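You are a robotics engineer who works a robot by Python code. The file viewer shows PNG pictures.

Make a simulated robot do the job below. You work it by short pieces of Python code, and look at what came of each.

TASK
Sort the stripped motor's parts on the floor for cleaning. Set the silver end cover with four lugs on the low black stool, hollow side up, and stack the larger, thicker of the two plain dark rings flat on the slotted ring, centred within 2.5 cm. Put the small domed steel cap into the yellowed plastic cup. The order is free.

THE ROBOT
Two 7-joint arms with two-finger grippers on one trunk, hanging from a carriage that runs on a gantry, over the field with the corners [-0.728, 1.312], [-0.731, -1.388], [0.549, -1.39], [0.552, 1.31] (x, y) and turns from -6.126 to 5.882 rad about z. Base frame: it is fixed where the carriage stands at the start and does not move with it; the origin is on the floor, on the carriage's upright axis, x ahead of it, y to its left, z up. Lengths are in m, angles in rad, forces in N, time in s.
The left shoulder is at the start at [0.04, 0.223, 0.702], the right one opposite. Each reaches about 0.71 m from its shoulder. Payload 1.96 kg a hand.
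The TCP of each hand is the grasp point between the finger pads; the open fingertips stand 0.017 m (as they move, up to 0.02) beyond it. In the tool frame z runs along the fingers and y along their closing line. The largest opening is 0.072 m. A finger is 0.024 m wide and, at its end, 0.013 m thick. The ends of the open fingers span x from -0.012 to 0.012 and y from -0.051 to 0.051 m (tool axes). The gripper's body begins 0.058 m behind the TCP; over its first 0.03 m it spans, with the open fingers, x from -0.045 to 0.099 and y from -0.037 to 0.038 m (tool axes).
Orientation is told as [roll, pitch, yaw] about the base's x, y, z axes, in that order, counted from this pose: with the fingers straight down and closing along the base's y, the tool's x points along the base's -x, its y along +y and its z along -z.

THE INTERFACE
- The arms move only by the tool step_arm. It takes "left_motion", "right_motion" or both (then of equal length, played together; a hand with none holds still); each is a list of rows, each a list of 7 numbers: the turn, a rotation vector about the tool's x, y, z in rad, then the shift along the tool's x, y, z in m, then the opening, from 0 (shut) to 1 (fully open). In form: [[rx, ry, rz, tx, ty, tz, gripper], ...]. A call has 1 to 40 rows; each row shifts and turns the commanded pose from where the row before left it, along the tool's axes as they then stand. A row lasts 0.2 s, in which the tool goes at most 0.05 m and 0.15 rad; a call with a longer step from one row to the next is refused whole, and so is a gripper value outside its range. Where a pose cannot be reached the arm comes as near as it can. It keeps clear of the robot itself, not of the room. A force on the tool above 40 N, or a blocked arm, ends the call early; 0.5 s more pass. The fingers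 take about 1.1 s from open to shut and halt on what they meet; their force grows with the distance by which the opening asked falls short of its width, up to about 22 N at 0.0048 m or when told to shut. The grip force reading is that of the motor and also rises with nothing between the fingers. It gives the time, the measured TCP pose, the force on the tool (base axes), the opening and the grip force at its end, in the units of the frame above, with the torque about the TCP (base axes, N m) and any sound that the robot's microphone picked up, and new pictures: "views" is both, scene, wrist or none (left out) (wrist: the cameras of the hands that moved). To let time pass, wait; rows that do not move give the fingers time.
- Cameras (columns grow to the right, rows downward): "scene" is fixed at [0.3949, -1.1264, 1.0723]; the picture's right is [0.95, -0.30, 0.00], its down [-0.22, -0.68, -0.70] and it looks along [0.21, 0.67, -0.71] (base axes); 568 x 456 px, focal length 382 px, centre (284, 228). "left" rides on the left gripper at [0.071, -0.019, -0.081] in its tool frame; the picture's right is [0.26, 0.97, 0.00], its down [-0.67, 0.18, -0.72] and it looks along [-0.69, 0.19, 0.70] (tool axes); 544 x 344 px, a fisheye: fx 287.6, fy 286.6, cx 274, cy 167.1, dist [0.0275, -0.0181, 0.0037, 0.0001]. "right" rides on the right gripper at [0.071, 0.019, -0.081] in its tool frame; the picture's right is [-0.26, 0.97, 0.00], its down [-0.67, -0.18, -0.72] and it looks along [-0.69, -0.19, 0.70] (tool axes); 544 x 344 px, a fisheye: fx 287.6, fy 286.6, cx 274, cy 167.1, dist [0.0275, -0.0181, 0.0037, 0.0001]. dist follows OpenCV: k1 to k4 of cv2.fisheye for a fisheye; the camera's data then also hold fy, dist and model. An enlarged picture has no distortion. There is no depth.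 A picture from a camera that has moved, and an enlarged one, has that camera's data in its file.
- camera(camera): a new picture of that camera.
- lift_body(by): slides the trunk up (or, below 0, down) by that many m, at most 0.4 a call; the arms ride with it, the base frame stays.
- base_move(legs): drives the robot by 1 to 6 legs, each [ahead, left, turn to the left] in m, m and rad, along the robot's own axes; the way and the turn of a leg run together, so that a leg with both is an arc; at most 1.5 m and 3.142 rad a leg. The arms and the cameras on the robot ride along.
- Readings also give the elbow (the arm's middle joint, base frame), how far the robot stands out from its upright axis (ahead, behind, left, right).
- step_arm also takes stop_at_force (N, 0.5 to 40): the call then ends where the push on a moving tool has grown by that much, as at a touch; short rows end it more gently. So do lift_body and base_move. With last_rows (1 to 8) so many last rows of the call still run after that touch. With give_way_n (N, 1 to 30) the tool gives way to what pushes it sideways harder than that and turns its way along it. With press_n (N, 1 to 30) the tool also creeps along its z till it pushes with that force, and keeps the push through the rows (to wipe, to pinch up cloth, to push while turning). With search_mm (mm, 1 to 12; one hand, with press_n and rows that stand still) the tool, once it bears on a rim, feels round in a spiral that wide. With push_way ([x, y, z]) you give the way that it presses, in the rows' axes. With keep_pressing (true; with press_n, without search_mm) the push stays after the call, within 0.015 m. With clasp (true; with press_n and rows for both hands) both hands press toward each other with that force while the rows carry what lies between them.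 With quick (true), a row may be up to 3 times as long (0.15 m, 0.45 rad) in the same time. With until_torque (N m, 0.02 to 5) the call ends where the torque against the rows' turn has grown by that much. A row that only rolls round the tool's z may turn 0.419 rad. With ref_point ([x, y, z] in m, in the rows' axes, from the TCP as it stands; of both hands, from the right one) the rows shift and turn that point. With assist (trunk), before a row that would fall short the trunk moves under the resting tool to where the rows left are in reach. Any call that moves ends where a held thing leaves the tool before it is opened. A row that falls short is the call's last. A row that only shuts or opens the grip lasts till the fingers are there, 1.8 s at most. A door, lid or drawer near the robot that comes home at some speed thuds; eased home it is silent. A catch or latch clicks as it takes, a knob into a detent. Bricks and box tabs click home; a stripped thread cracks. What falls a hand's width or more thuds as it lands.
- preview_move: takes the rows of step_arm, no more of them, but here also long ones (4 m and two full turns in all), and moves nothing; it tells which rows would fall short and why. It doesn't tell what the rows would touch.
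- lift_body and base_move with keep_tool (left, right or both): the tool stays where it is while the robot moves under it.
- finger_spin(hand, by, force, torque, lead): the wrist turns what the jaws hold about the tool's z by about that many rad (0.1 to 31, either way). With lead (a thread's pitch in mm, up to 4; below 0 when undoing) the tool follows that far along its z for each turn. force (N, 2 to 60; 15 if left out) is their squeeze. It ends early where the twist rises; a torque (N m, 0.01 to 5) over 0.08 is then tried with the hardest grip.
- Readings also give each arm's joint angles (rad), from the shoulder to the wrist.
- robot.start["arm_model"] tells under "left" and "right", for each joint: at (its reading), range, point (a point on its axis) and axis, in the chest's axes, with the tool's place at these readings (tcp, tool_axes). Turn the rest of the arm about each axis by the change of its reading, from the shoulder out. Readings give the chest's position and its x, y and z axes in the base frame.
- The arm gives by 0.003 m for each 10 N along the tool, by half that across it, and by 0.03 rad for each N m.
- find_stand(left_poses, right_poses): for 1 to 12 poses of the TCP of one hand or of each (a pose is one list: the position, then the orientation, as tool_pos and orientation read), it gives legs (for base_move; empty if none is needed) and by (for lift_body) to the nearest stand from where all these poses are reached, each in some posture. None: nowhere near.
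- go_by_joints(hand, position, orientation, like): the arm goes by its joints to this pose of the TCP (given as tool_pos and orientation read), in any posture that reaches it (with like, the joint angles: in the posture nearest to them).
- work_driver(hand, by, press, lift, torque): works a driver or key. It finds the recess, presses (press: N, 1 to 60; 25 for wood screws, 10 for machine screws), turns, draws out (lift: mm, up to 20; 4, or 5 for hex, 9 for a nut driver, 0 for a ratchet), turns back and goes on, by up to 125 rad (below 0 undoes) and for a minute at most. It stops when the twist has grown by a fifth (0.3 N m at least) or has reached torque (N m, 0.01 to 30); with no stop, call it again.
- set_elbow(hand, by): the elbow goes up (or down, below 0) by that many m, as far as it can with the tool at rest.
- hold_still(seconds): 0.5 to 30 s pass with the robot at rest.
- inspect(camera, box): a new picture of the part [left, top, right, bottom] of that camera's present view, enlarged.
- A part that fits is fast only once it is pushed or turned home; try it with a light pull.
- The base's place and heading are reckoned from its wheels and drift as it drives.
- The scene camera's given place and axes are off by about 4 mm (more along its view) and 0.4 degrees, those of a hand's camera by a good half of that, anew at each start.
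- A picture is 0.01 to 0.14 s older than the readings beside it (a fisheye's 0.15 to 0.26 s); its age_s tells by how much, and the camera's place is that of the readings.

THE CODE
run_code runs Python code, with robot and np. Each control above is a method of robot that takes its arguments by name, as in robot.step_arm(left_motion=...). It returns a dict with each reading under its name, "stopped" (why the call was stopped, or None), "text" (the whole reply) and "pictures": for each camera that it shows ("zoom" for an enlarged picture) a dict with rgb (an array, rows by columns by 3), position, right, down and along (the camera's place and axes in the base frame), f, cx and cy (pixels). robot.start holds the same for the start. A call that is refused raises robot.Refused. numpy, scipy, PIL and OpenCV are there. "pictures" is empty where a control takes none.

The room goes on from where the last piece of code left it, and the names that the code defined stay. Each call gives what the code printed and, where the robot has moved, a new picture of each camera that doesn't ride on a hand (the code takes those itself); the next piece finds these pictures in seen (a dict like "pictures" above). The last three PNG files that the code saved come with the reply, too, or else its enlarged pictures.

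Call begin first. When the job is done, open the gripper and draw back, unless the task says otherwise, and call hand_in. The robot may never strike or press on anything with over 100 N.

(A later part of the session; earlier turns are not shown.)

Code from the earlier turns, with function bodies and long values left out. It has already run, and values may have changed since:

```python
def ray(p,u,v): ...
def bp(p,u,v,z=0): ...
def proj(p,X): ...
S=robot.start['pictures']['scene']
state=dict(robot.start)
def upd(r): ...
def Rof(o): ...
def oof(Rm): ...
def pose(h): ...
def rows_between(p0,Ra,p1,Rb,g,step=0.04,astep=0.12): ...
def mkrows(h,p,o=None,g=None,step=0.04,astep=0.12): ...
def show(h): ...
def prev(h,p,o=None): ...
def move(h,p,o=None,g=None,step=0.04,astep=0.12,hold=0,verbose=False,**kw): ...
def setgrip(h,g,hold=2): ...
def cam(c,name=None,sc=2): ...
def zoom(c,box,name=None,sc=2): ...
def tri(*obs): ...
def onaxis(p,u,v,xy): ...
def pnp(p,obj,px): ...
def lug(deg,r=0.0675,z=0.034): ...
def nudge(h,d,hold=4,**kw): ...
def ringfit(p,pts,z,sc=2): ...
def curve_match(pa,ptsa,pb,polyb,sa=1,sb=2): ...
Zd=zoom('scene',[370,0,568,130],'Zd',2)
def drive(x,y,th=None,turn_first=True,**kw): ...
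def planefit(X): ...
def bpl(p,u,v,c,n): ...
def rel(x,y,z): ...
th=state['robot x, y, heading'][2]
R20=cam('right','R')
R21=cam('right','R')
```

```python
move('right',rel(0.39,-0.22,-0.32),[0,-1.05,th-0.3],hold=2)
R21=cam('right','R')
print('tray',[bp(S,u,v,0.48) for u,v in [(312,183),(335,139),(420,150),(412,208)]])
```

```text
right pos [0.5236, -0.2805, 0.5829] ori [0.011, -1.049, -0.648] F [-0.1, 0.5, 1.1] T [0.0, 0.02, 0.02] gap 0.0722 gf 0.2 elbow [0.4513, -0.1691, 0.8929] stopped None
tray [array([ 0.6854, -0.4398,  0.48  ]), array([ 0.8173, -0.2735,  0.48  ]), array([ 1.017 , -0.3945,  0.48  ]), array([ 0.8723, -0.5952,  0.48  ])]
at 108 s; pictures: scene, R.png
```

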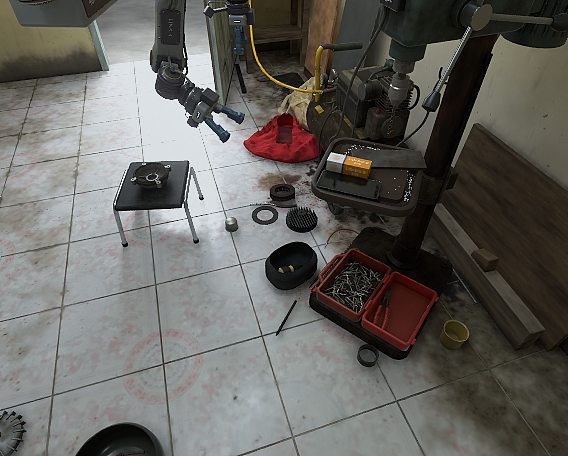

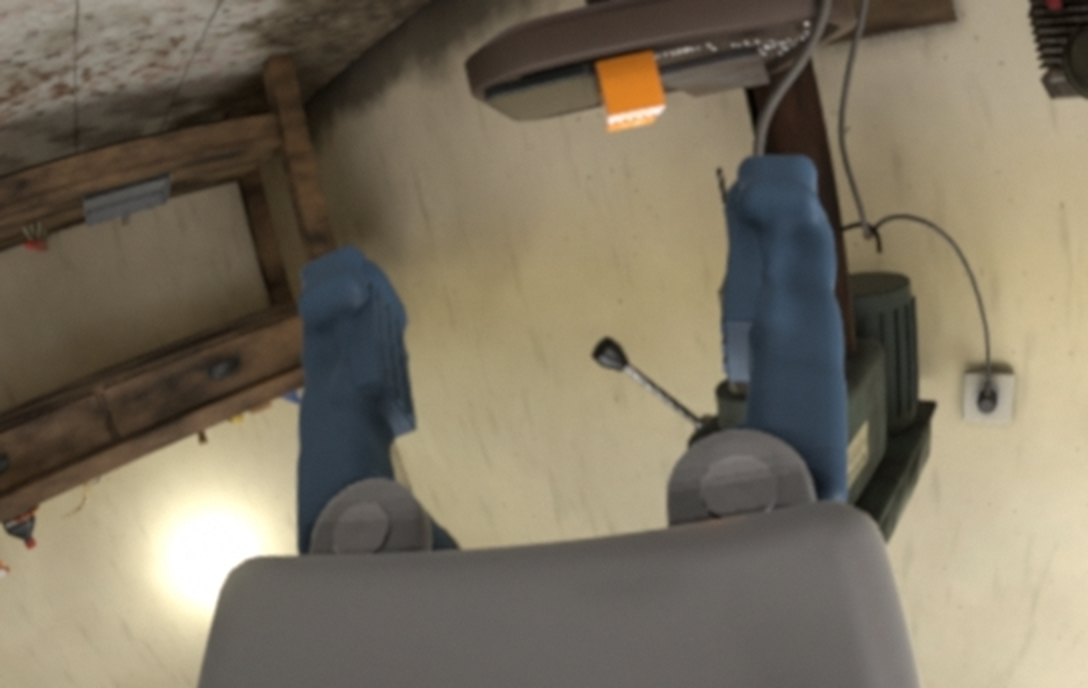

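```python
print('knob',tri((R21,607/2,352/2),(Zd,352/2,590/2)))
print('rod root',tri((R21,700/2,423/2),(Zd,572/2,162/2)))
print('tray corner',tri((R21,470/2,75/2),(R20,415/2,362/2)), tri((R21,520/2,120/2),(S,408,210)))
for z in (0.85,0.9,0.95): print(z,'knob2',bp(Zd,1100/2,128/2,z),'hub',bp(Zd,640/2,100/2,z))
Zcap=zoom('scene',[216,210,246,238],'Zcap',1)
Zcup=zoom('scene',[432,312,478,356],'Zcup',1)
```

```text
knob (array([ 0.8575, -0.574 ,  0.7329]), [0.0025, 0.0025])
rod root (array([ 0.931 , -0.5268,  0.842 ]), [0.0041, 0.0041])
tray corner (array([ 0.6912, -0.4834,  0.4776]), [0.0024, 0.0024]) (array([ 0.8505, -0.6091,  0.4916]), [0.0003, 0.0003])
0.85 knob2 [ 1.0777 -0.5813  0.85  ] hub [ 0.9611 -0.5166  0.85  ]
0.9 knob2 [ 0.9241 -0.7039  0.9   ] hub [ 0.8338 -0.6538  0.9   ]
0.95 knob2 [ 0.7705 -0.8265  0.95  ] hub [ 0.7064 -0.7909  0.95  ]
at 108 s; pictures: Zcap.png, Zcup.png
```

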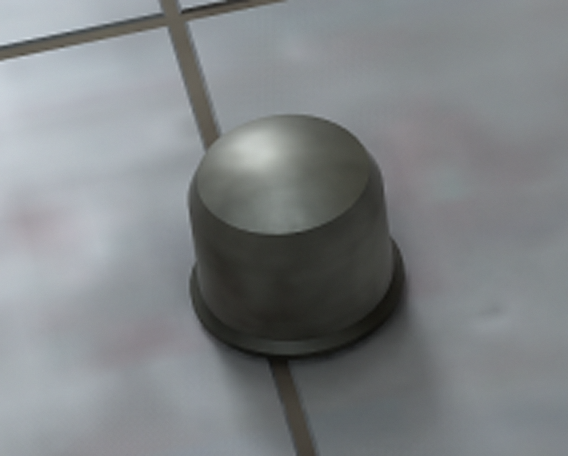

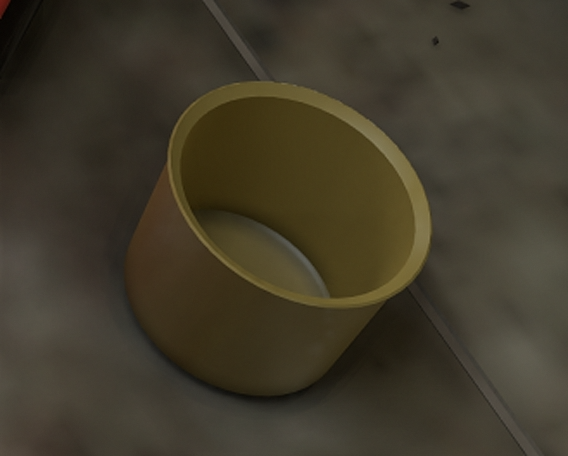

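```python
z0=-0.006
cb=ringfit(Zcup,[(126,280),(140,325),(185,372),(240,394),(285,394),(315,380)],z0+0.003,1);print('cup bottom',cb)
for z in (0.04,0.045,0.05,0.055,0.06):
    print(z,ringfit(Zcup,[(168,155),(190,105),(250,81),(330,98),(400,150),(431,220),(410,283),(340,308),(260,285),(195,225)],z,1)[:2],ringfit(Zcup,[(181,160),(205,115),(260,96),(330,113),(390,165),(416,225),(395,277),(340,298)],z,1)[:2])
print('cap flange',ringfit(Zcap,[(190,290),(205,328),(250,353),(300,357),(360,338),(398,300),(404,270)],z0,1))
for z in (0.025,0.03,0.035): print(z,ringfit(Zcap,[(196,185),(215,218),(275,235),(340,215),(372,170),(345,130),(295,114),(230,132)],z,1)[:2])
```

```text
cup bottom (array([ 1.0534, -0.7301]), np.float64(0.0597), array([-0.0001,  0.    ,  0.0001, -0.0002, -0.    ,  0.0001]))
0.04 (array([ 1.0668, -0.722 ]), np.float64(0.0725)) (array([ 1.0652, -0.7229]), np.float64(0.0648))
0.045 (array([ 1.0636, -0.7239]), np.float64(0.0722)) (array([ 1.062 , -0.7248]), np.float64(0.0645))
0.05 (array([ 1.0603, -0.7259]), np.float64(0.0718)) (array([ 1.0587, -0.7268]), np.float64(0.0641))
0.055 (array([ 1.057 , -0.7278]), np.float64(0.0715)) (array([ 1.0555, -0.7288]), np.float64(0.0638))
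0.06 (array([ 1.0538, -0.7298]), np.float64(0.0711)) (array([ 1.0523, -0.7307]), np.float64(0.0635))
cap flange (array([ 0.5213, -0.0429]), np.float64(0.053), array([-0.0001,  0.0002,  0.    , -0.    , -0.0001,  0.    ,  0.0001]))
0.025 (array([ 0.5222, -0.0368]), np.float64(0.0425))
0.03 (array([ 0.5216, -0.042 ]), np.float64(0.0423))
0.035 (array([ 0.521 , -0.0472]), np.float64(0.0421))
at 108 s; pictures: none, as the robot has not moved
```

```python
move('right',rel(0.27,-0.2,-0.33),[0,0,th],hold=1)
move('left',rel(0.2,0.22,-0.45),[0,0,th],hold=1)
drive(0.30,0.04,np.radians(-80))
th=state['robot x, y, heading'][2]
move('left',[0.53,-0.02,0.36],[0,0,th],hold=1)
r=upd(robot.lift_body(by=-0.215));print(state['trunk travel left (down, up)']);show('left');show('right')
L21=cam('left','L')
```

```text
right pos [0.4141, -0.2209, 0.5741] ori [0.0, 0.0, -0.345] F [-0.6, -0.6, 0.0] T [0.0, -0.03, 0.03] gap 0.0722 gf 0.1 elbow [0.3987, -0.2781, 1.0133] stopped None
left pos [0.4904, 0.1968, 0.4548] ori [0.0, 0.0, -0.34] F [1.0, 0.3, 0.4] T [0.01, 0.01, -0.02] gap 0.0718 gf 0.1 elbow [0.5906, 0.1814, 0.8845] stopped None
base [0.3015, 0.0405, -1.401] stopped None
left pos [0.5546, -0.123, 0.4557] ori [0.001, 0.0, -1.399] F [0.3, 0.3, -0.7] T [-0.01, -0.01, 0.0] gap 0.0718 gf 0.1 elbow [0.588, -0.2178, 0.8822] stopped None
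right pos [0.1506, -0.2619, 0.5735] ori [0.001, 0.0, -1.404] F [0.9, 0.0, 0.7] T [0.0, 0.02, -0.02] gap 0.0722 gf 0.0 elbow [0.0923, -0.2778, 1.0128] stopped None
left pos [0.5264, -0.0182, 0.3595] ori [-0.001, -0.001, -1.399] F [0.3, -0.5, -0.2] T [0.03, -0.02, 0.03] gap 0.0718 gf 0.1 elbow [0.5725, -0.1744, 0.754] stopped None
[-0.011, 0.829]
left pos [0.5262, -0.0181, 0.1445] ori [-0.001, 0.0, -1.399] F [0.5, 0.5, 0.3] T [-0.01, 0.03, -0.01] gap 0.0718 gf 0.1 elbow [0.5767, -0.1756, 0.5368] stopped None
right pos [0.1514, -0.2611, 0.3591] ori [-0.001, 0.0, -1.406] F [0.1, -0.4, -0.1] T [-0.01, -0.01, 0.03] gap 0.0722 gf 0.1 elbow [0.0934, -0.2775, 0.8034] stopped None
at 121 s; pictures: scene, L.png
```

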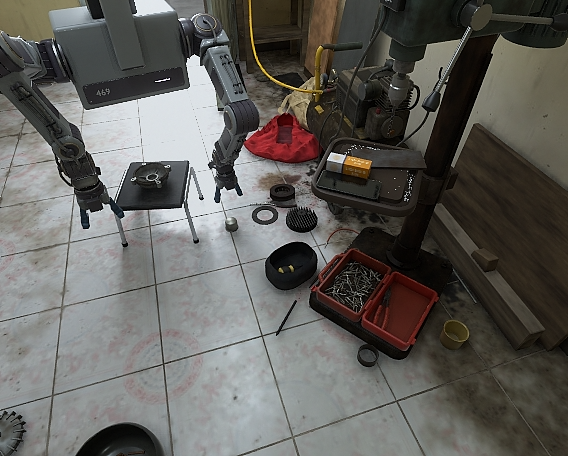

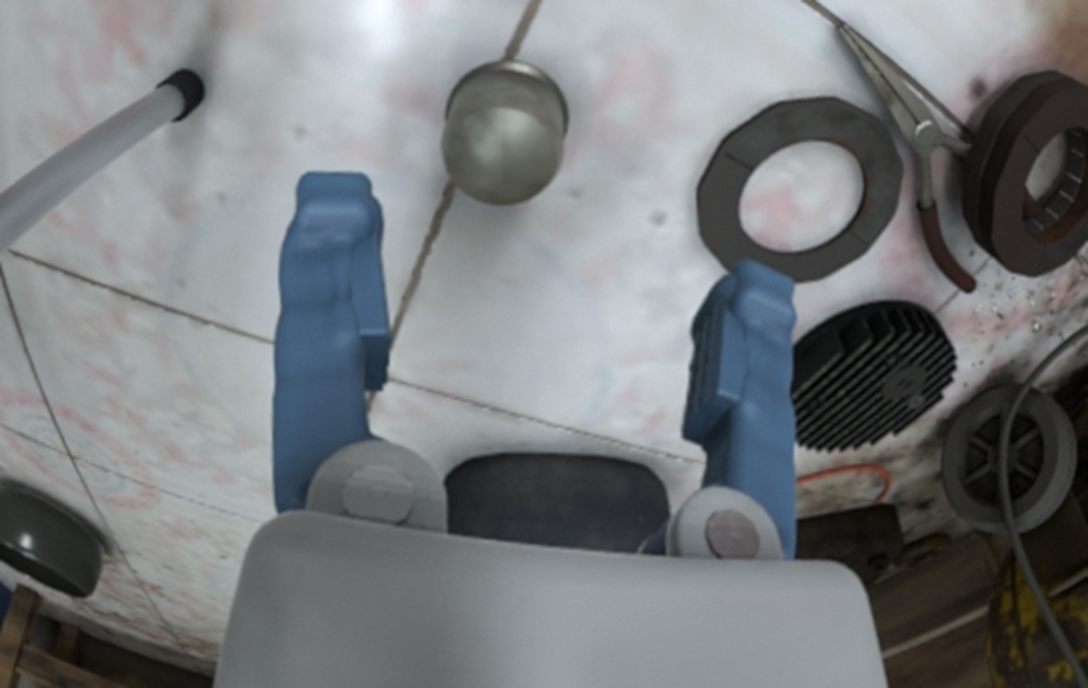

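```python
Zk=zoom('left',[205,18,300,113],'Zk',2)
```

```text
at 121 s; pictures: Zk.png
```

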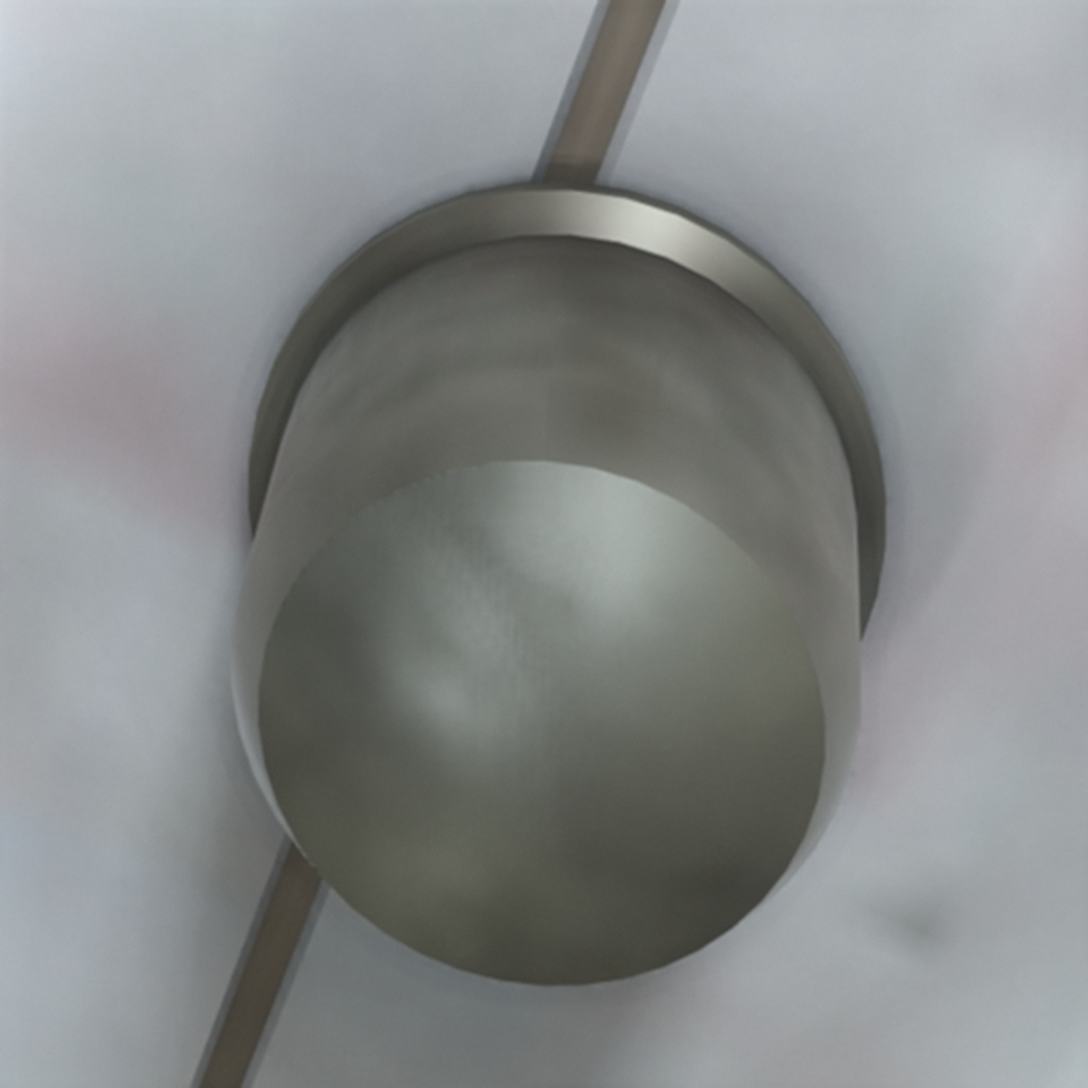

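```python
cf=ringfit(Zk,[(248,490),(270,365),(340,265),(450,199),(560,184),(690,212),(800,297),(865,405),(886,520),(870,615)],0.002);print(cf)
for z in (0.03,0.035,0.04): print(z,ringfit(Zk,[(259,700),(290,585),(380,500),(530,460),(680,500),(790,600),(826,740),(790,870),(690,957),(560,986),(420,950),(310,860)],z)[:2])
CC=cf[0]
move('left',[*CC,0.08],[0,0,th],step=0.02,hold=3)
L22=cam('left','L')
p,Rm=pose('left');print(proj(L22,[[*p[:2],0.04],[*CC,0.04]])*2)
```

```text
(array([ 0.5224, -0.0488]), np.float64(0.052), array([-0.    ,  0.    , -0.    ,  0.    , -0.    ,  0.0002, -0.0001,
       -0.0001, -0.    ,  0.0001]))
0.03 (array([ 0.5238, -0.0529]), np.float64(0.043))
0.035 (array([ 0.5231, -0.0503]), np.float64(0.0419))
0.04 (array([ 0.5224, -0.0477]), np.float64(0.0408))
left pos [0.5236, -0.0486, 0.0795] ori [-0.001, 0.0, -1.399] F [-0.9, -0.1, 0.6] T [0.02, -0.05, 0.01] gap 0.0718 gf 0.1 elbow [0.5599, -0.1507, 0.5063] stopped None
[[545.4707 190.8964]
 [540.8602 189.7698]]
at 123 s; pictures: scene, L.png
```

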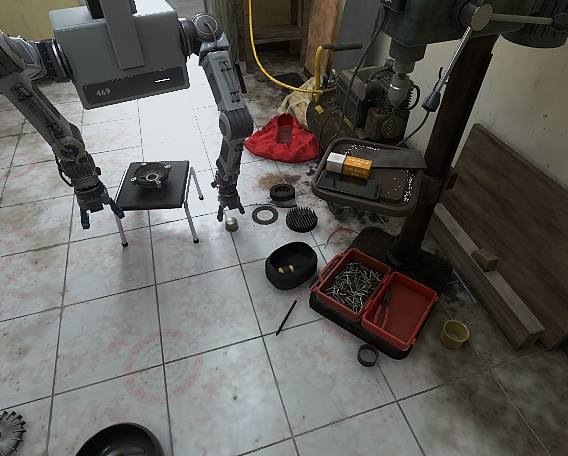

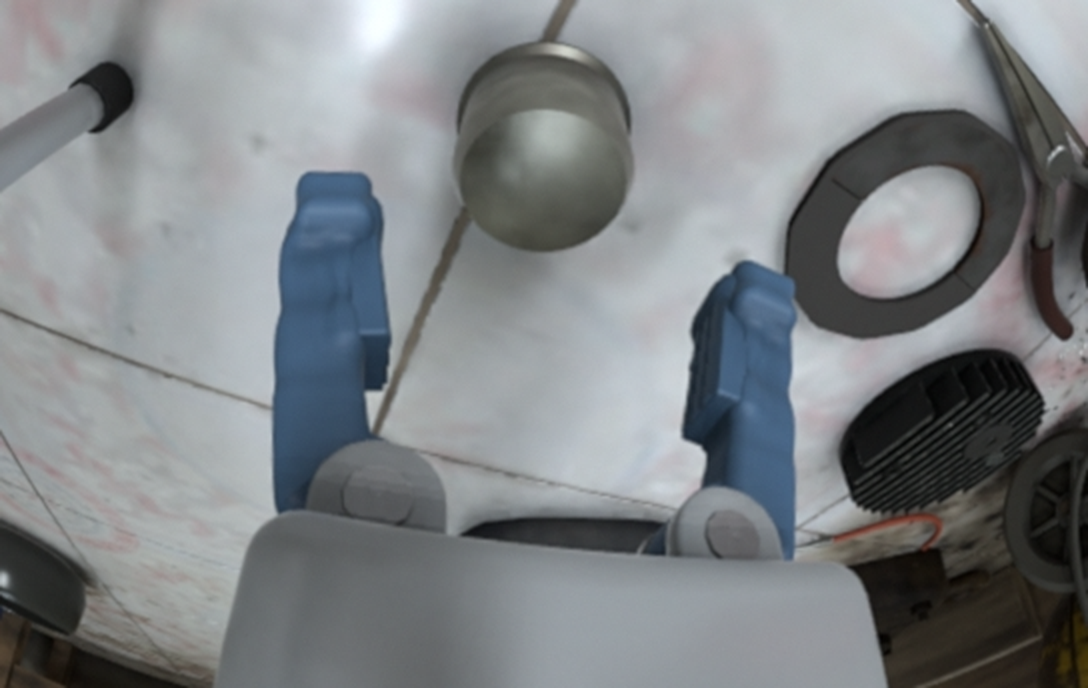

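```python
move('left',[0.5232,-0.0486,0.039],step=0.008,hold=3,stop_at_force=5)
setgrip('left',0.75)
setgrip('left',0.5,hold=3)
L23=cam('left','L23')
p,Rm=pose('left');pcap=p.copy()
move('left',p+[0,0,0.05],step=0.01,hold=4)
L24=cam('left','L24')
Zs=zoom('scene',[206,185,256,238],'Zs',1)
```

```text
left pos [0.5218, -0.049, 0.0393] ori [-0.001, 0.0, -1.399] F [-0.4, -0.2, -0.4] T [0.05, 0.02, -0.01] gap 0.0718 gf 0.2 elbow [0.5504, -0.1145, 0.4794] stopped None
left pos [0.5217, -0.0489, 0.0393] ori [-0.001, 0.0, -1.399] F [-0.2, -0.5, -0.1] T [-0.03, 0.02, 0.01] gap 0.0542 gf 0.0 elbow [0.5504, -0.1145, 0.4794] stopped None
left pos [0.5217, -0.0489, 0.0393] ori [-0.001, 0.0, -1.399] F [0.0, -0.3, 0.0] T [-0.02, -0.03, -0.04] gap 0.0486 gf 22.2 elbow [0.5479, -0.1126, 0.476] stopped None
left pos [0.5237, -0.0484, 0.089] ori [-0.001, 0.0, -1.399] F [0.0, 0.4, -0.8] T [-0.02, 0.03, 0.0] gap 0.0486 gf 22.3 elbow [0.5632, -0.1529, 0.5144] stopped None
at 130 s; pictures: scene, L23.png, L24.png, Zs.png
```

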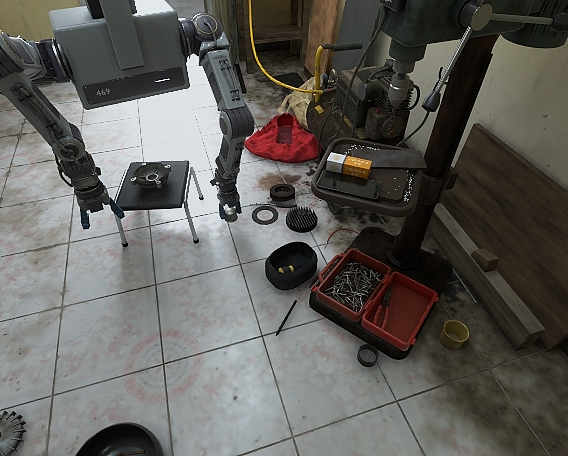

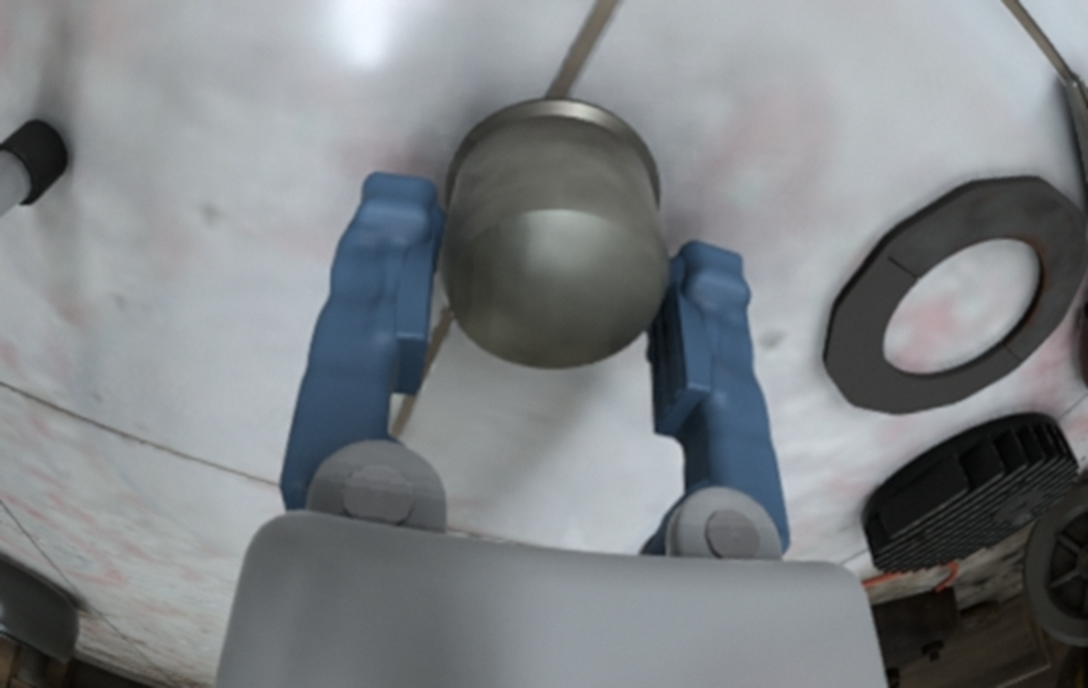

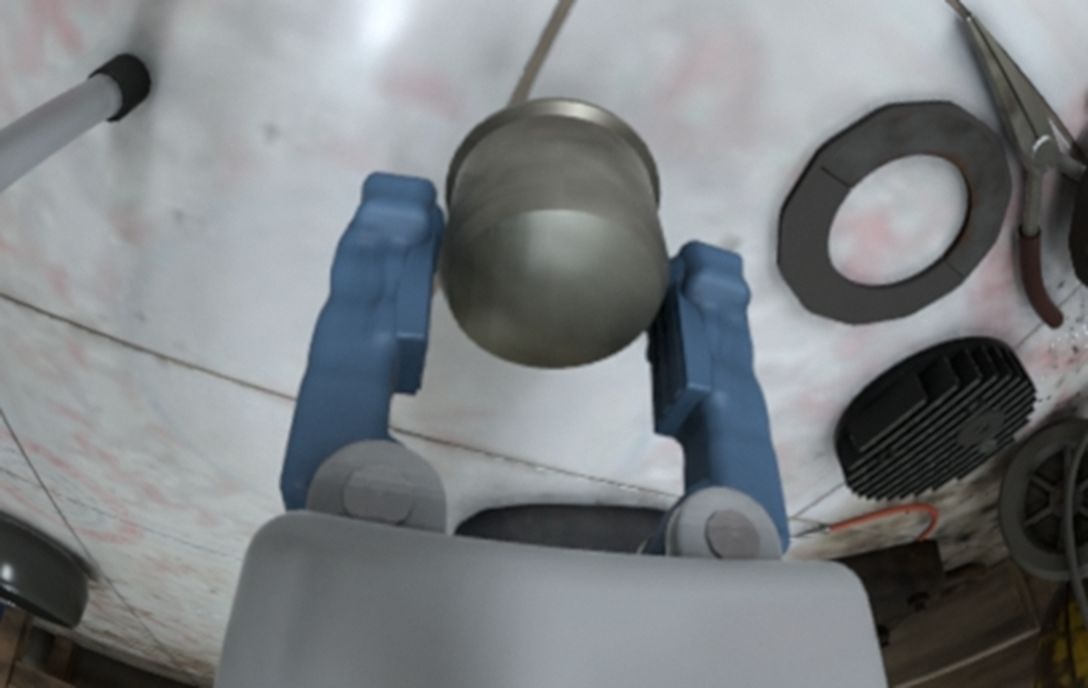

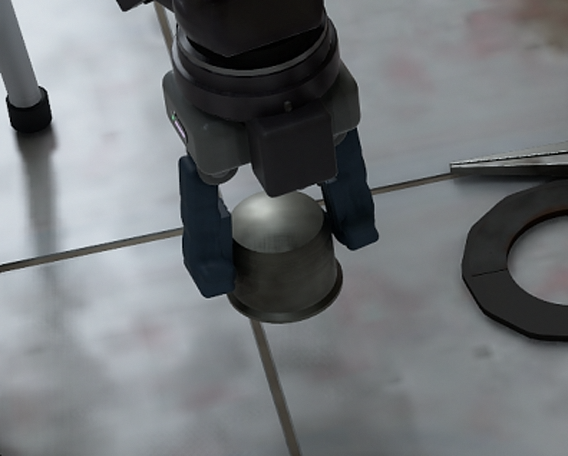

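```python
p,Rm=pose('left')
move('left',[0.525,-0.10,0.2],step=0.025,hold=1)
print(state['stands out'])
drive(0.25,-0.80)
L25=cam('left','L')
```

```text
left pos [0.5243, -0.0987, 0.1997] ori [-0.001, 0.0, -1.399] F [0.1, 0.3, -1.4] T [0.02, 0.0, 0.01] gap 0.0486 gf 22.0 elbow [0.5725, -0.2068, 0.6163] stopped None
[0.356, 0.094, 0.276, 0.312]
base [0.2566, -0.8073, -1.381] stopped None
left pos [0.4809, -0.9387, 0.1994] ori [0.0, 0.0, -1.384] F [-0.5, 0.8, -0.8] T [0.0, -0.02, -0.01] gap 0.0486 gf 21.9 elbow [0.5304, -1.049, 0.6187] stopped None
right pos [0.1099, -1.1068, 0.3586] ori [0.001, 0.0, -1.389] F [-0.3, 0.3, -0.4] T [-0.01, 0.01, -0.01] gap 0.0722 gf 0.0 elbow [0.0569, -1.1207, 0.7985] stopped None
at 136 s; pictures: scene, L.png
```

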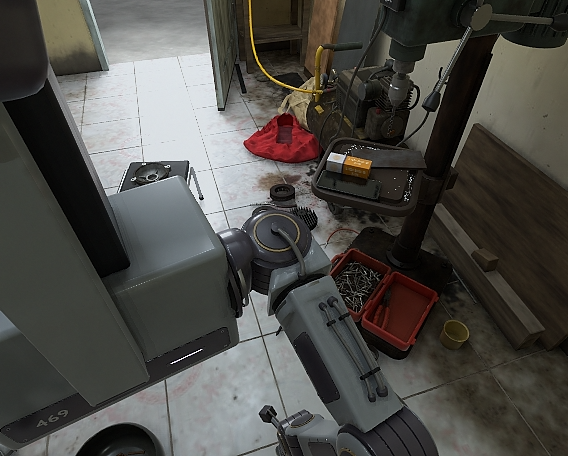

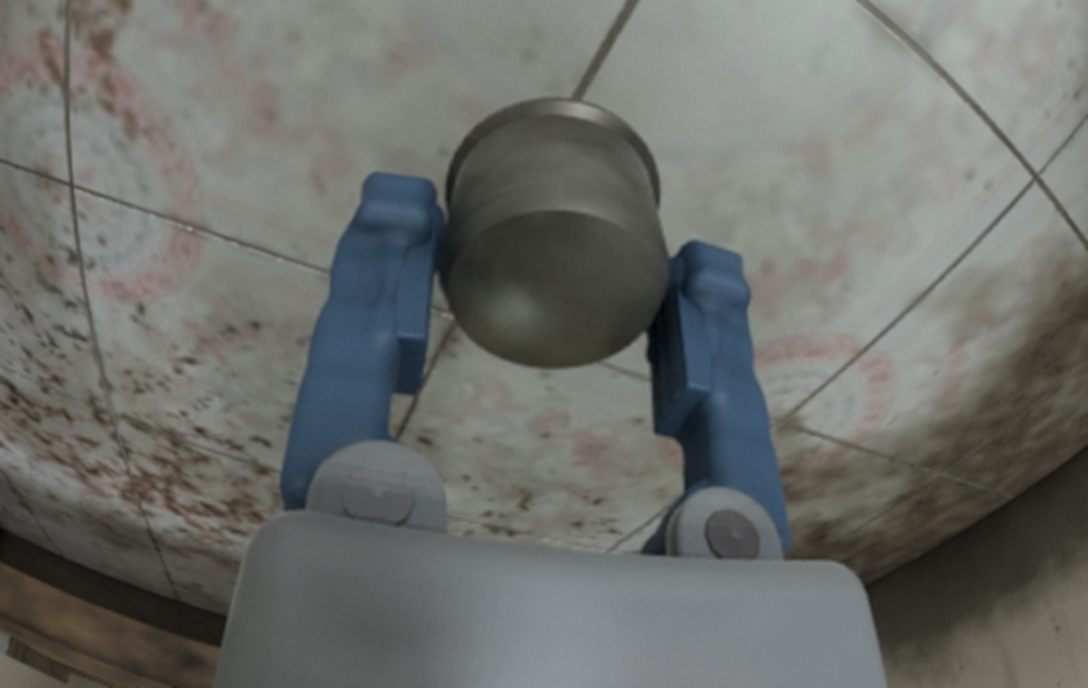

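```python
drive(0.54,-0.80)
print(state['stands out'])
prev('left',[0.95,-0.80,0.19],[0,0,-0.3])
prev('left',[1.054,-0.73,0.085],[0,0,-0.3])
```

```text
base [0.5415, -0.7996, -1.391] stopped None
left pos [0.7658, -0.9342, 0.1998] ori [0.001, 0.001, -1.388] F [0.4, -0.3, -0.3] T [-0.02, 0.03, 0.0] gap 0.0486 gf 22.3 elbow [0.8156, -1.0434, 0.6155] stopped None
right pos [0.3933, -1.1002, 0.3591] ori [0.0, 0.0, -1.39] F [0.1, 0.9, 0.3] T [-0.02, -0.01, 0.0] gap 0.0722 gf 0.1 elbow [0.3387, -1.1154, 0.7985] stopped None
[0.356, 0.094, 0.277, 0.312]
every row is in reach
every row is in reach
at 139 s; pictures: scene
```

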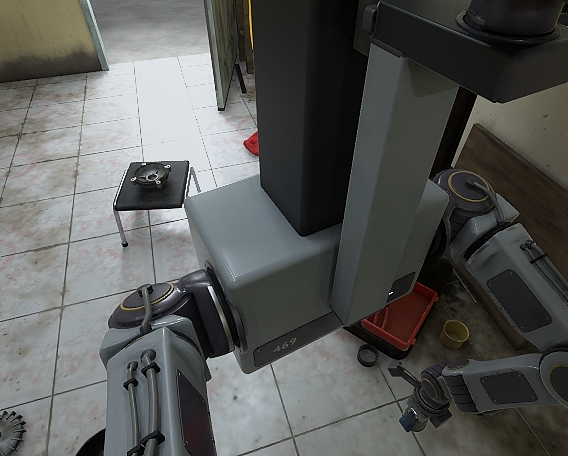

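```python
move('left',[0.90,-0.85,0.19],[0,0,-0.5],step=0.025,astep=0.1,hold=1)
move('left',[0.97,-0.79,0.17],[0,0,-0.3],step=0.02,hold=3)
print(state['left_joint angles'])
L26=cam('left','L')
```

```text
left pos [0.8996, -0.8506, 0.1895] ori [0.002, 0.001, -0.5] F [0.2, -0.4, -0.9] T [0.01, 0.03, 0.0] gap 0.0486 gf 21.9 elbow [0.9496, -0.9637, 0.604] stopped None
left pos [0.9663, -0.7892, 0.1708] ori [-0.004, -0.003, -0.304] F [0.0, 0.6, -1.7] T [0.04, -0.01, -0.02] gap 0.0486 gf 21.9 elbow [0.9821, -0.9059, 0.5874] stopped None
[1.107, 0.815, -0.129, 1.649, -0.496, 0.386, 0.171]
at 143 s; pictures: scene, L.png
```

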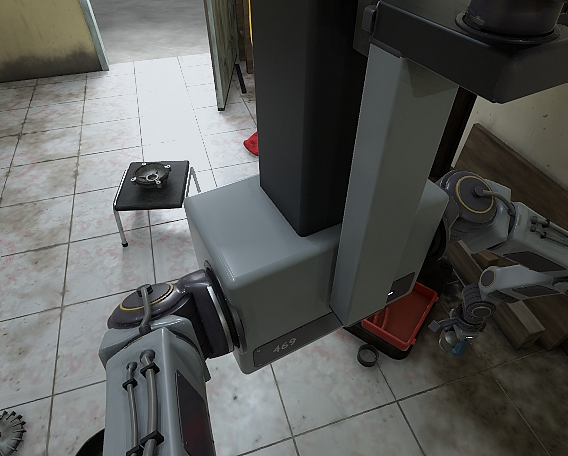

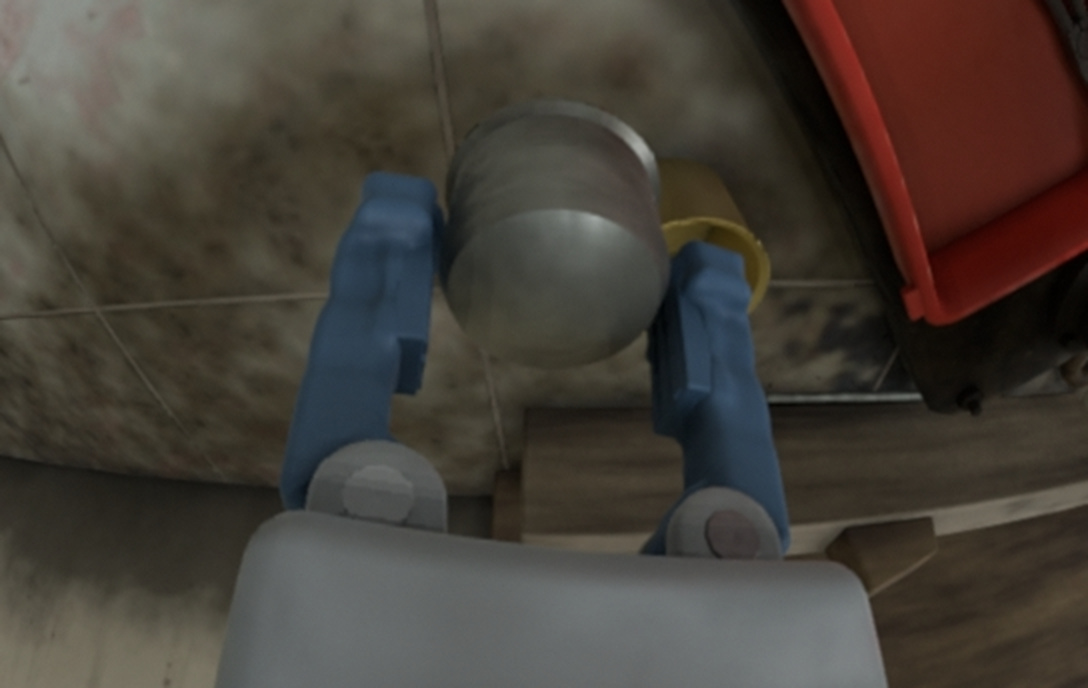

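```python
move('left',[1.025,-0.805,0.16],[0,0,-0.3],step=0.02,hold=3)
L27=cam('left','L')
uv=proj(L27,[1.054,-0.73,0.04])[0];print(uv)
Zu=zoom('left',[uv[0]-60,max(0,uv[1]-60),uv[0]+60,uv[1]+60],'Zu',2)
```

```text
left pos [1.026, -0.8049, 0.1592] ori [-0.002, 0.0, -0.298] F [0.2, -0.1, -1.5] T [0.02, -0.02, 0.01] gap 0.0486 gf 21.8 elbow [0.9875, -0.8938, 0.5832] stopped None
[368.6524  72.2026]
at 144 s; pictures: scene, L.png, Zu.png
```

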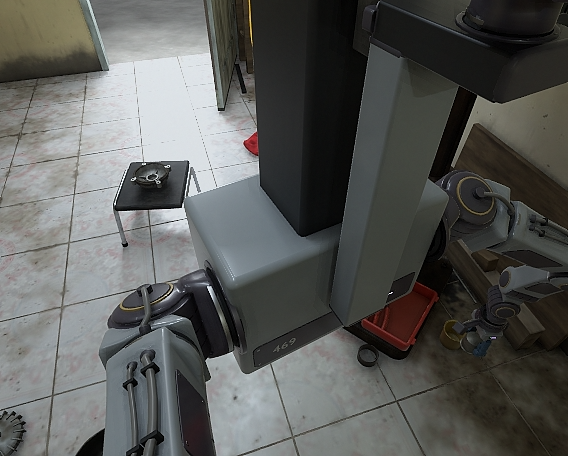

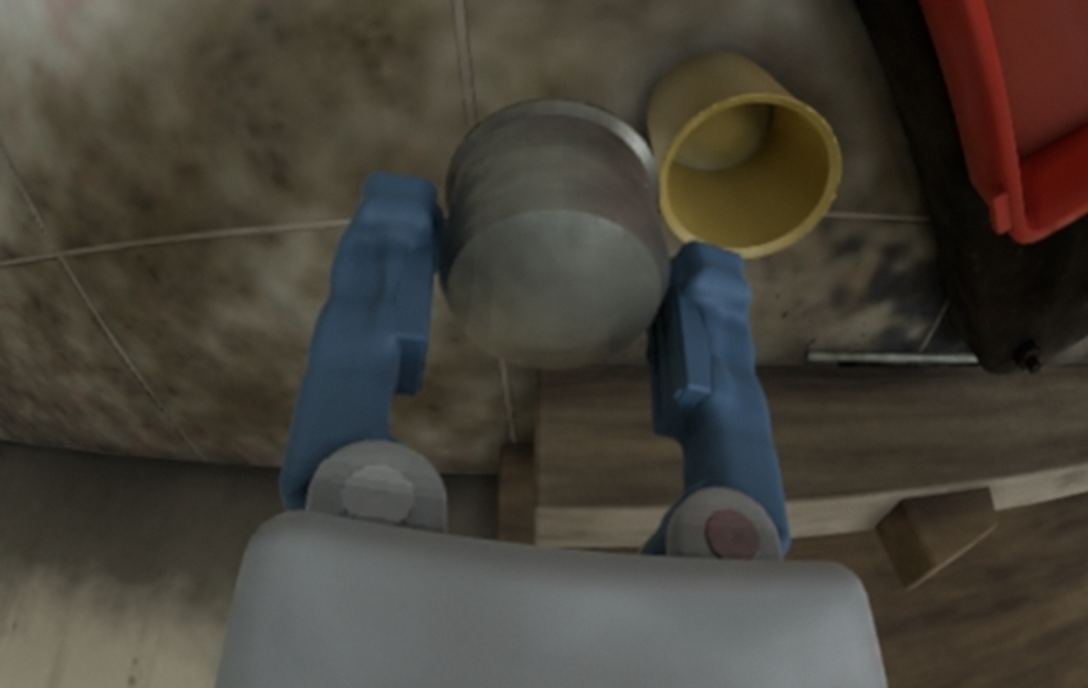

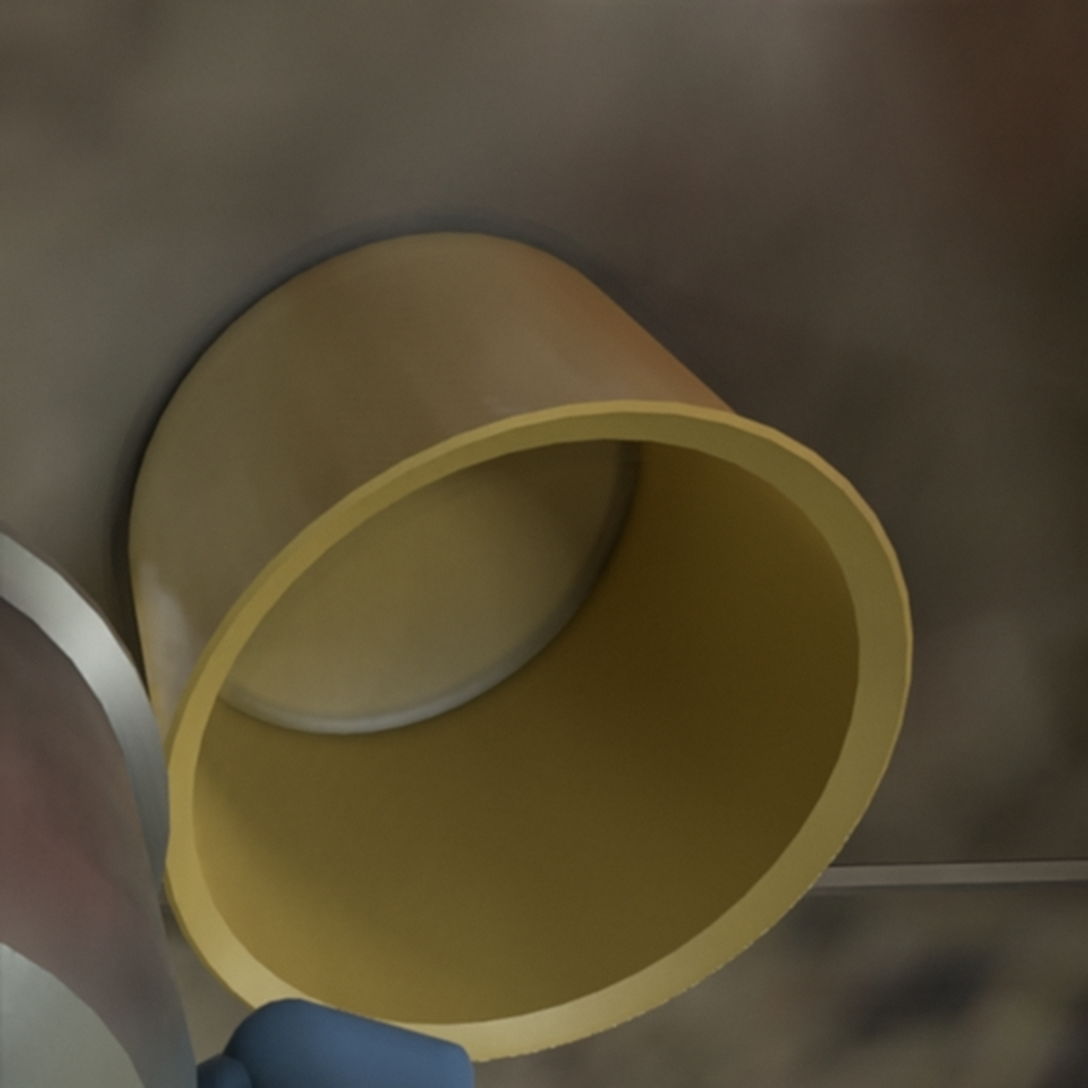

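```python
cb=ringfit(Zu,[(130,530),(150,440),(210,345),(300,273),(400,237),(470,232),(540,250)],0.003);print('foot',cb)
rim=[(168,870),(170,750),(230,612),(340,500),(480,425),(620,400),(740,416),(840,475),(900,570),(912,660),(880,790),(800,905),(680,995),(560,1047),(480,1061),(240,1000)]
rin=[(192,810),(220,690),(300,580),(420,490),(550,445),(640,440),(760,476),(835,555),(859,660),(830,790),(740,905),(620,983),(480,1022)]
for z in (0.055,0.06,0.065,0.07): print(z,ringfit(Zu,rim,z)[:2],ringfit(Zu,rin,z-0.002)[:2])
print('inner floor',ringfit(Zu,[(220,700),(290,728),(360,733),(460,708),(560,635),(620,540),(640,460)],0.005)[:2])
p,Rm=pose('left')
fl=[(448,190),(460,150),(495,117),(550,99),(600,108),(640,138),(659,185)]
c,d,res=ringfit(L27,fl,p[2]-0.0373);print('cap flange',c-p[:2],d,res)
```

```text
foot (array([ 1.0578, -0.7302]), np.float64(0.0611), array([-0.    ,  0.    ,  0.    , -0.    , -0.0001,  0.0001,  0.    ]))
0.055 (array([ 1.0633, -0.7262]), np.float64(0.0751)) (array([ 1.0634, -0.7262]), np.float64(0.0669))
0.06 (array([ 1.0603, -0.7282]), np.float64(0.0731)) (array([ 1.0605, -0.7282]), np.float64(0.0651))
0.065 (array([ 1.0573, -0.7302]), np.float64(0.0711)) (array([ 1.0576, -0.7302]), np.float64(0.0634))
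0.07 (array([ 1.0544, -0.7322]), np.float64(0.0691)) (array([ 1.0546, -0.7322]), np.float64(0.0616))
inner floor (array([ 1.0577, -0.7303]), np.float64(0.0572))
cap flange [0.0019 0.0026] 0.0516 [ 0.0002 -0.0001 -0.0003  0.0002  0.0002 -0.0001 -0.0001]
at 144 s; pictures: none, as the robot has not moved
```

```python
CU=np.array([1.0576,-0.7302]);T=CU-[0.001,0.0015]
move('left',[*T,0.14],step=0.015,hold=2)
move('left',[*T,0.113],step=0.006,hold=3,stop_at_force=4)
L28=cam('left','L')
Zu2=zoom('left',[195,5,355,165],'Zu',2)
Zs=zoom('scene',[420,280,500,360],'Zs',2)
```

```text
left pos [1.0576, -0.7293, 0.1397] ori [-0.004, 0.0, -0.298] F [0.6, 0.2, -0.9] T [0.02, -0.01, -0.02] gap 0.048 gf 22.4 elbow [0.9794, -0.8327, 0.5476] stopped None
left pos [1.0575, -0.7328, 0.1142] ori [-0.002, 0.0, -0.298] F [-0.2, 0.6, -1.2] T [0.0, 0.01, 0.01] gap 0.048 gf 22.1 elbow [0.9659, -0.8142, 0.5194] stopped None
at 148 s; pictures: scene, L.png, Zu.png, Zs.png
```

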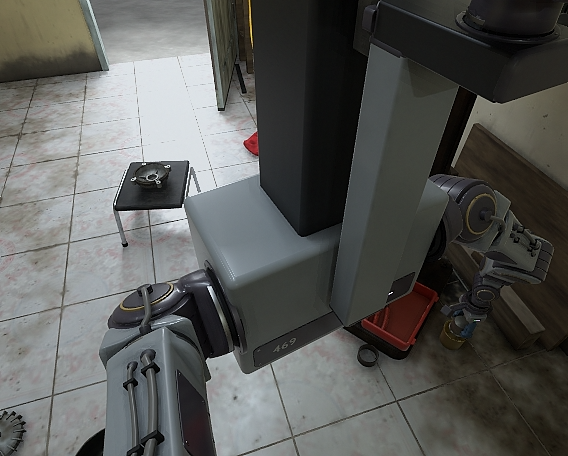

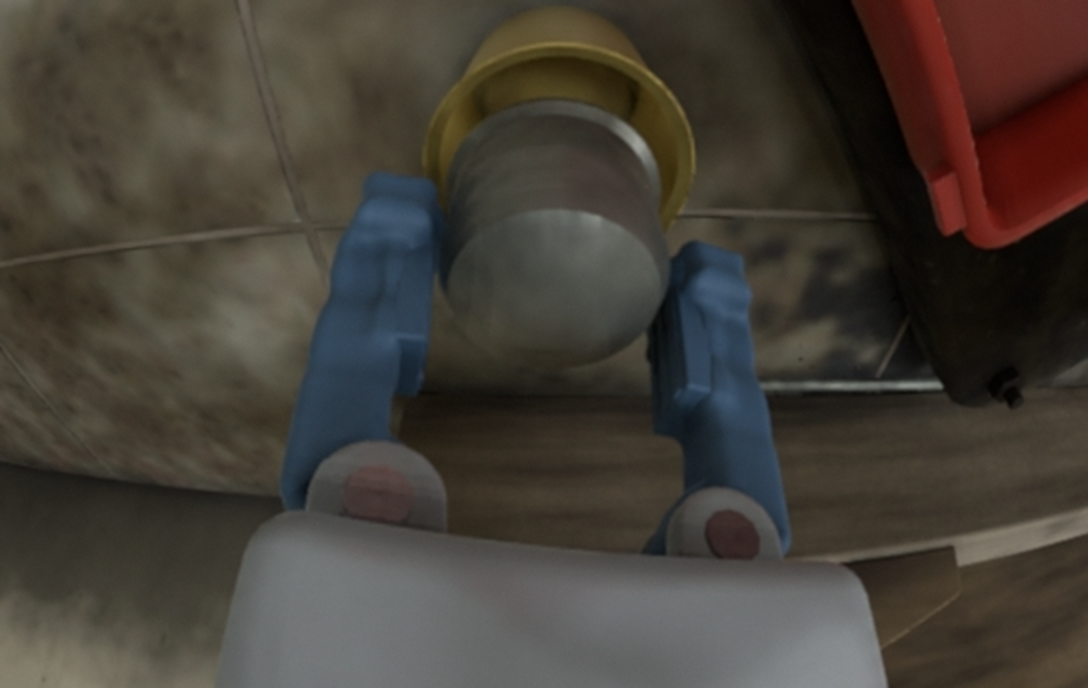

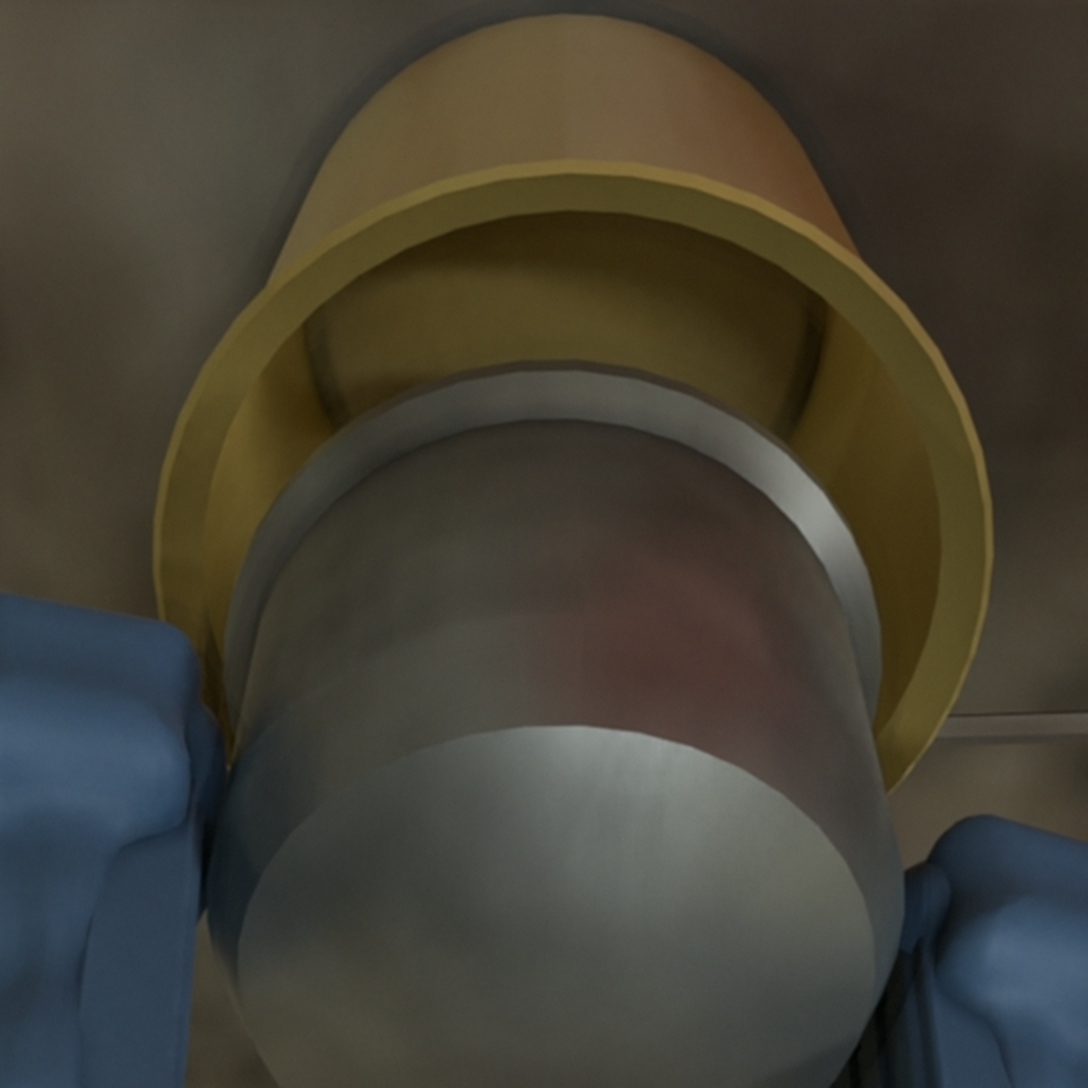

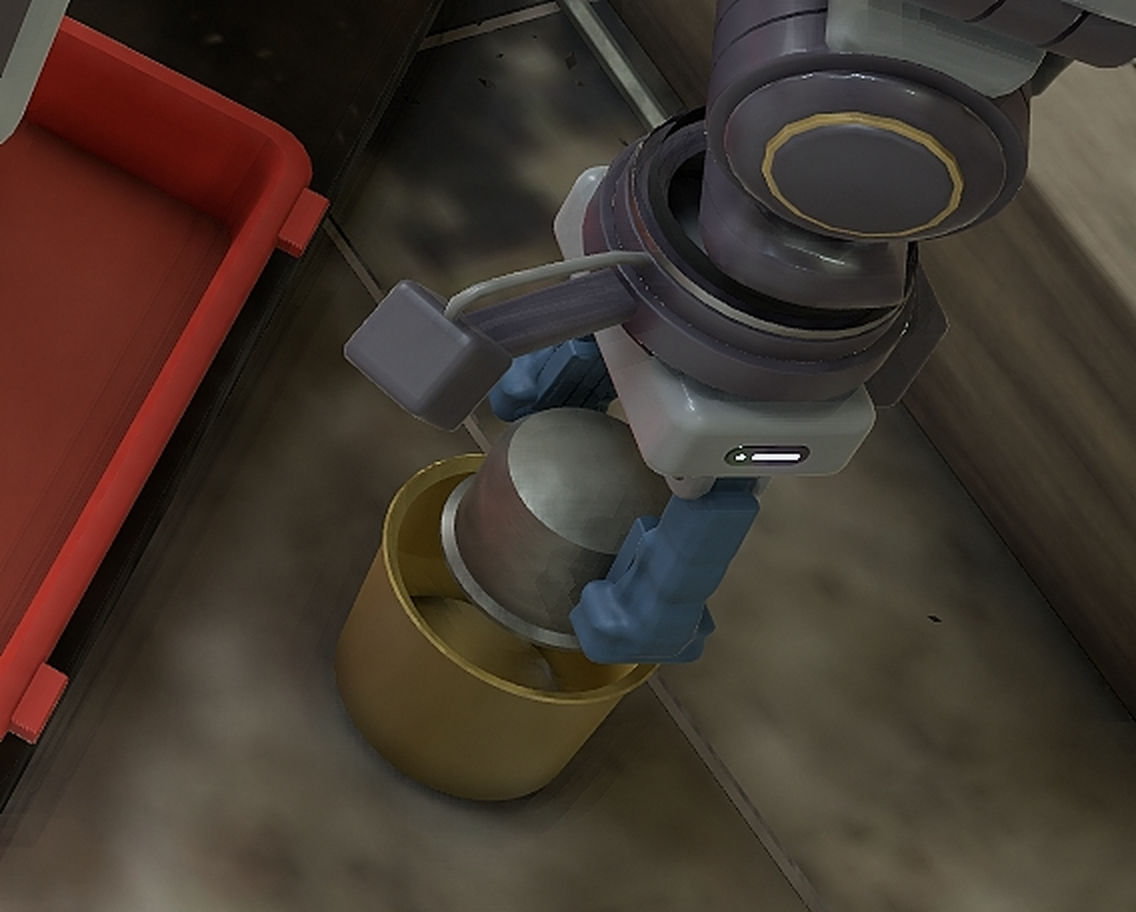

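```python
p,Rm=pose('left')
cu=ringfit(Zu2,[(153,550),(175,420),(265,290),(400,195),(560,158),(720,183),(860,262),(955,380),(993,520),(975,660),(900,785)],0.0635);print(cu[:2])
ca=ringfit(Zu2,[(223,680),(235,580),(300,468),(400,393),(550,360),(700,393),(810,475),(868,575),(882,660)],p[2]-0.0385);print(ca[:2])
d=cu[0]-ca[0];print(d)
if np.linalg.norm(d)<0.005:
    move('left',[*(p[:2]+d),0.098],step=0.002,hold=3,stop_at_force=3)
    L29=cam('left','L')
    Zs=zoom('scene',[420,290,500,360],'Zs',2)
```

```text
(array([ 1.058 , -0.7294]), np.float64(0.0715))
(array([ 1.0579, -0.7312]), np.float64(0.0529))
[0.0001 0.0018]
left pos [1.0564, -0.7325, 0.0972] ori [-0.004, 0.0, -0.298] F [-0.3, 0.4, 0.1] T [0.02, 0.01, 0.01] gap 0.048 gf 22.3 elbow [0.9511, -0.7979, 0.5078] stopped None
at 151 s; pictures: scene, L.png, Zs.png
```

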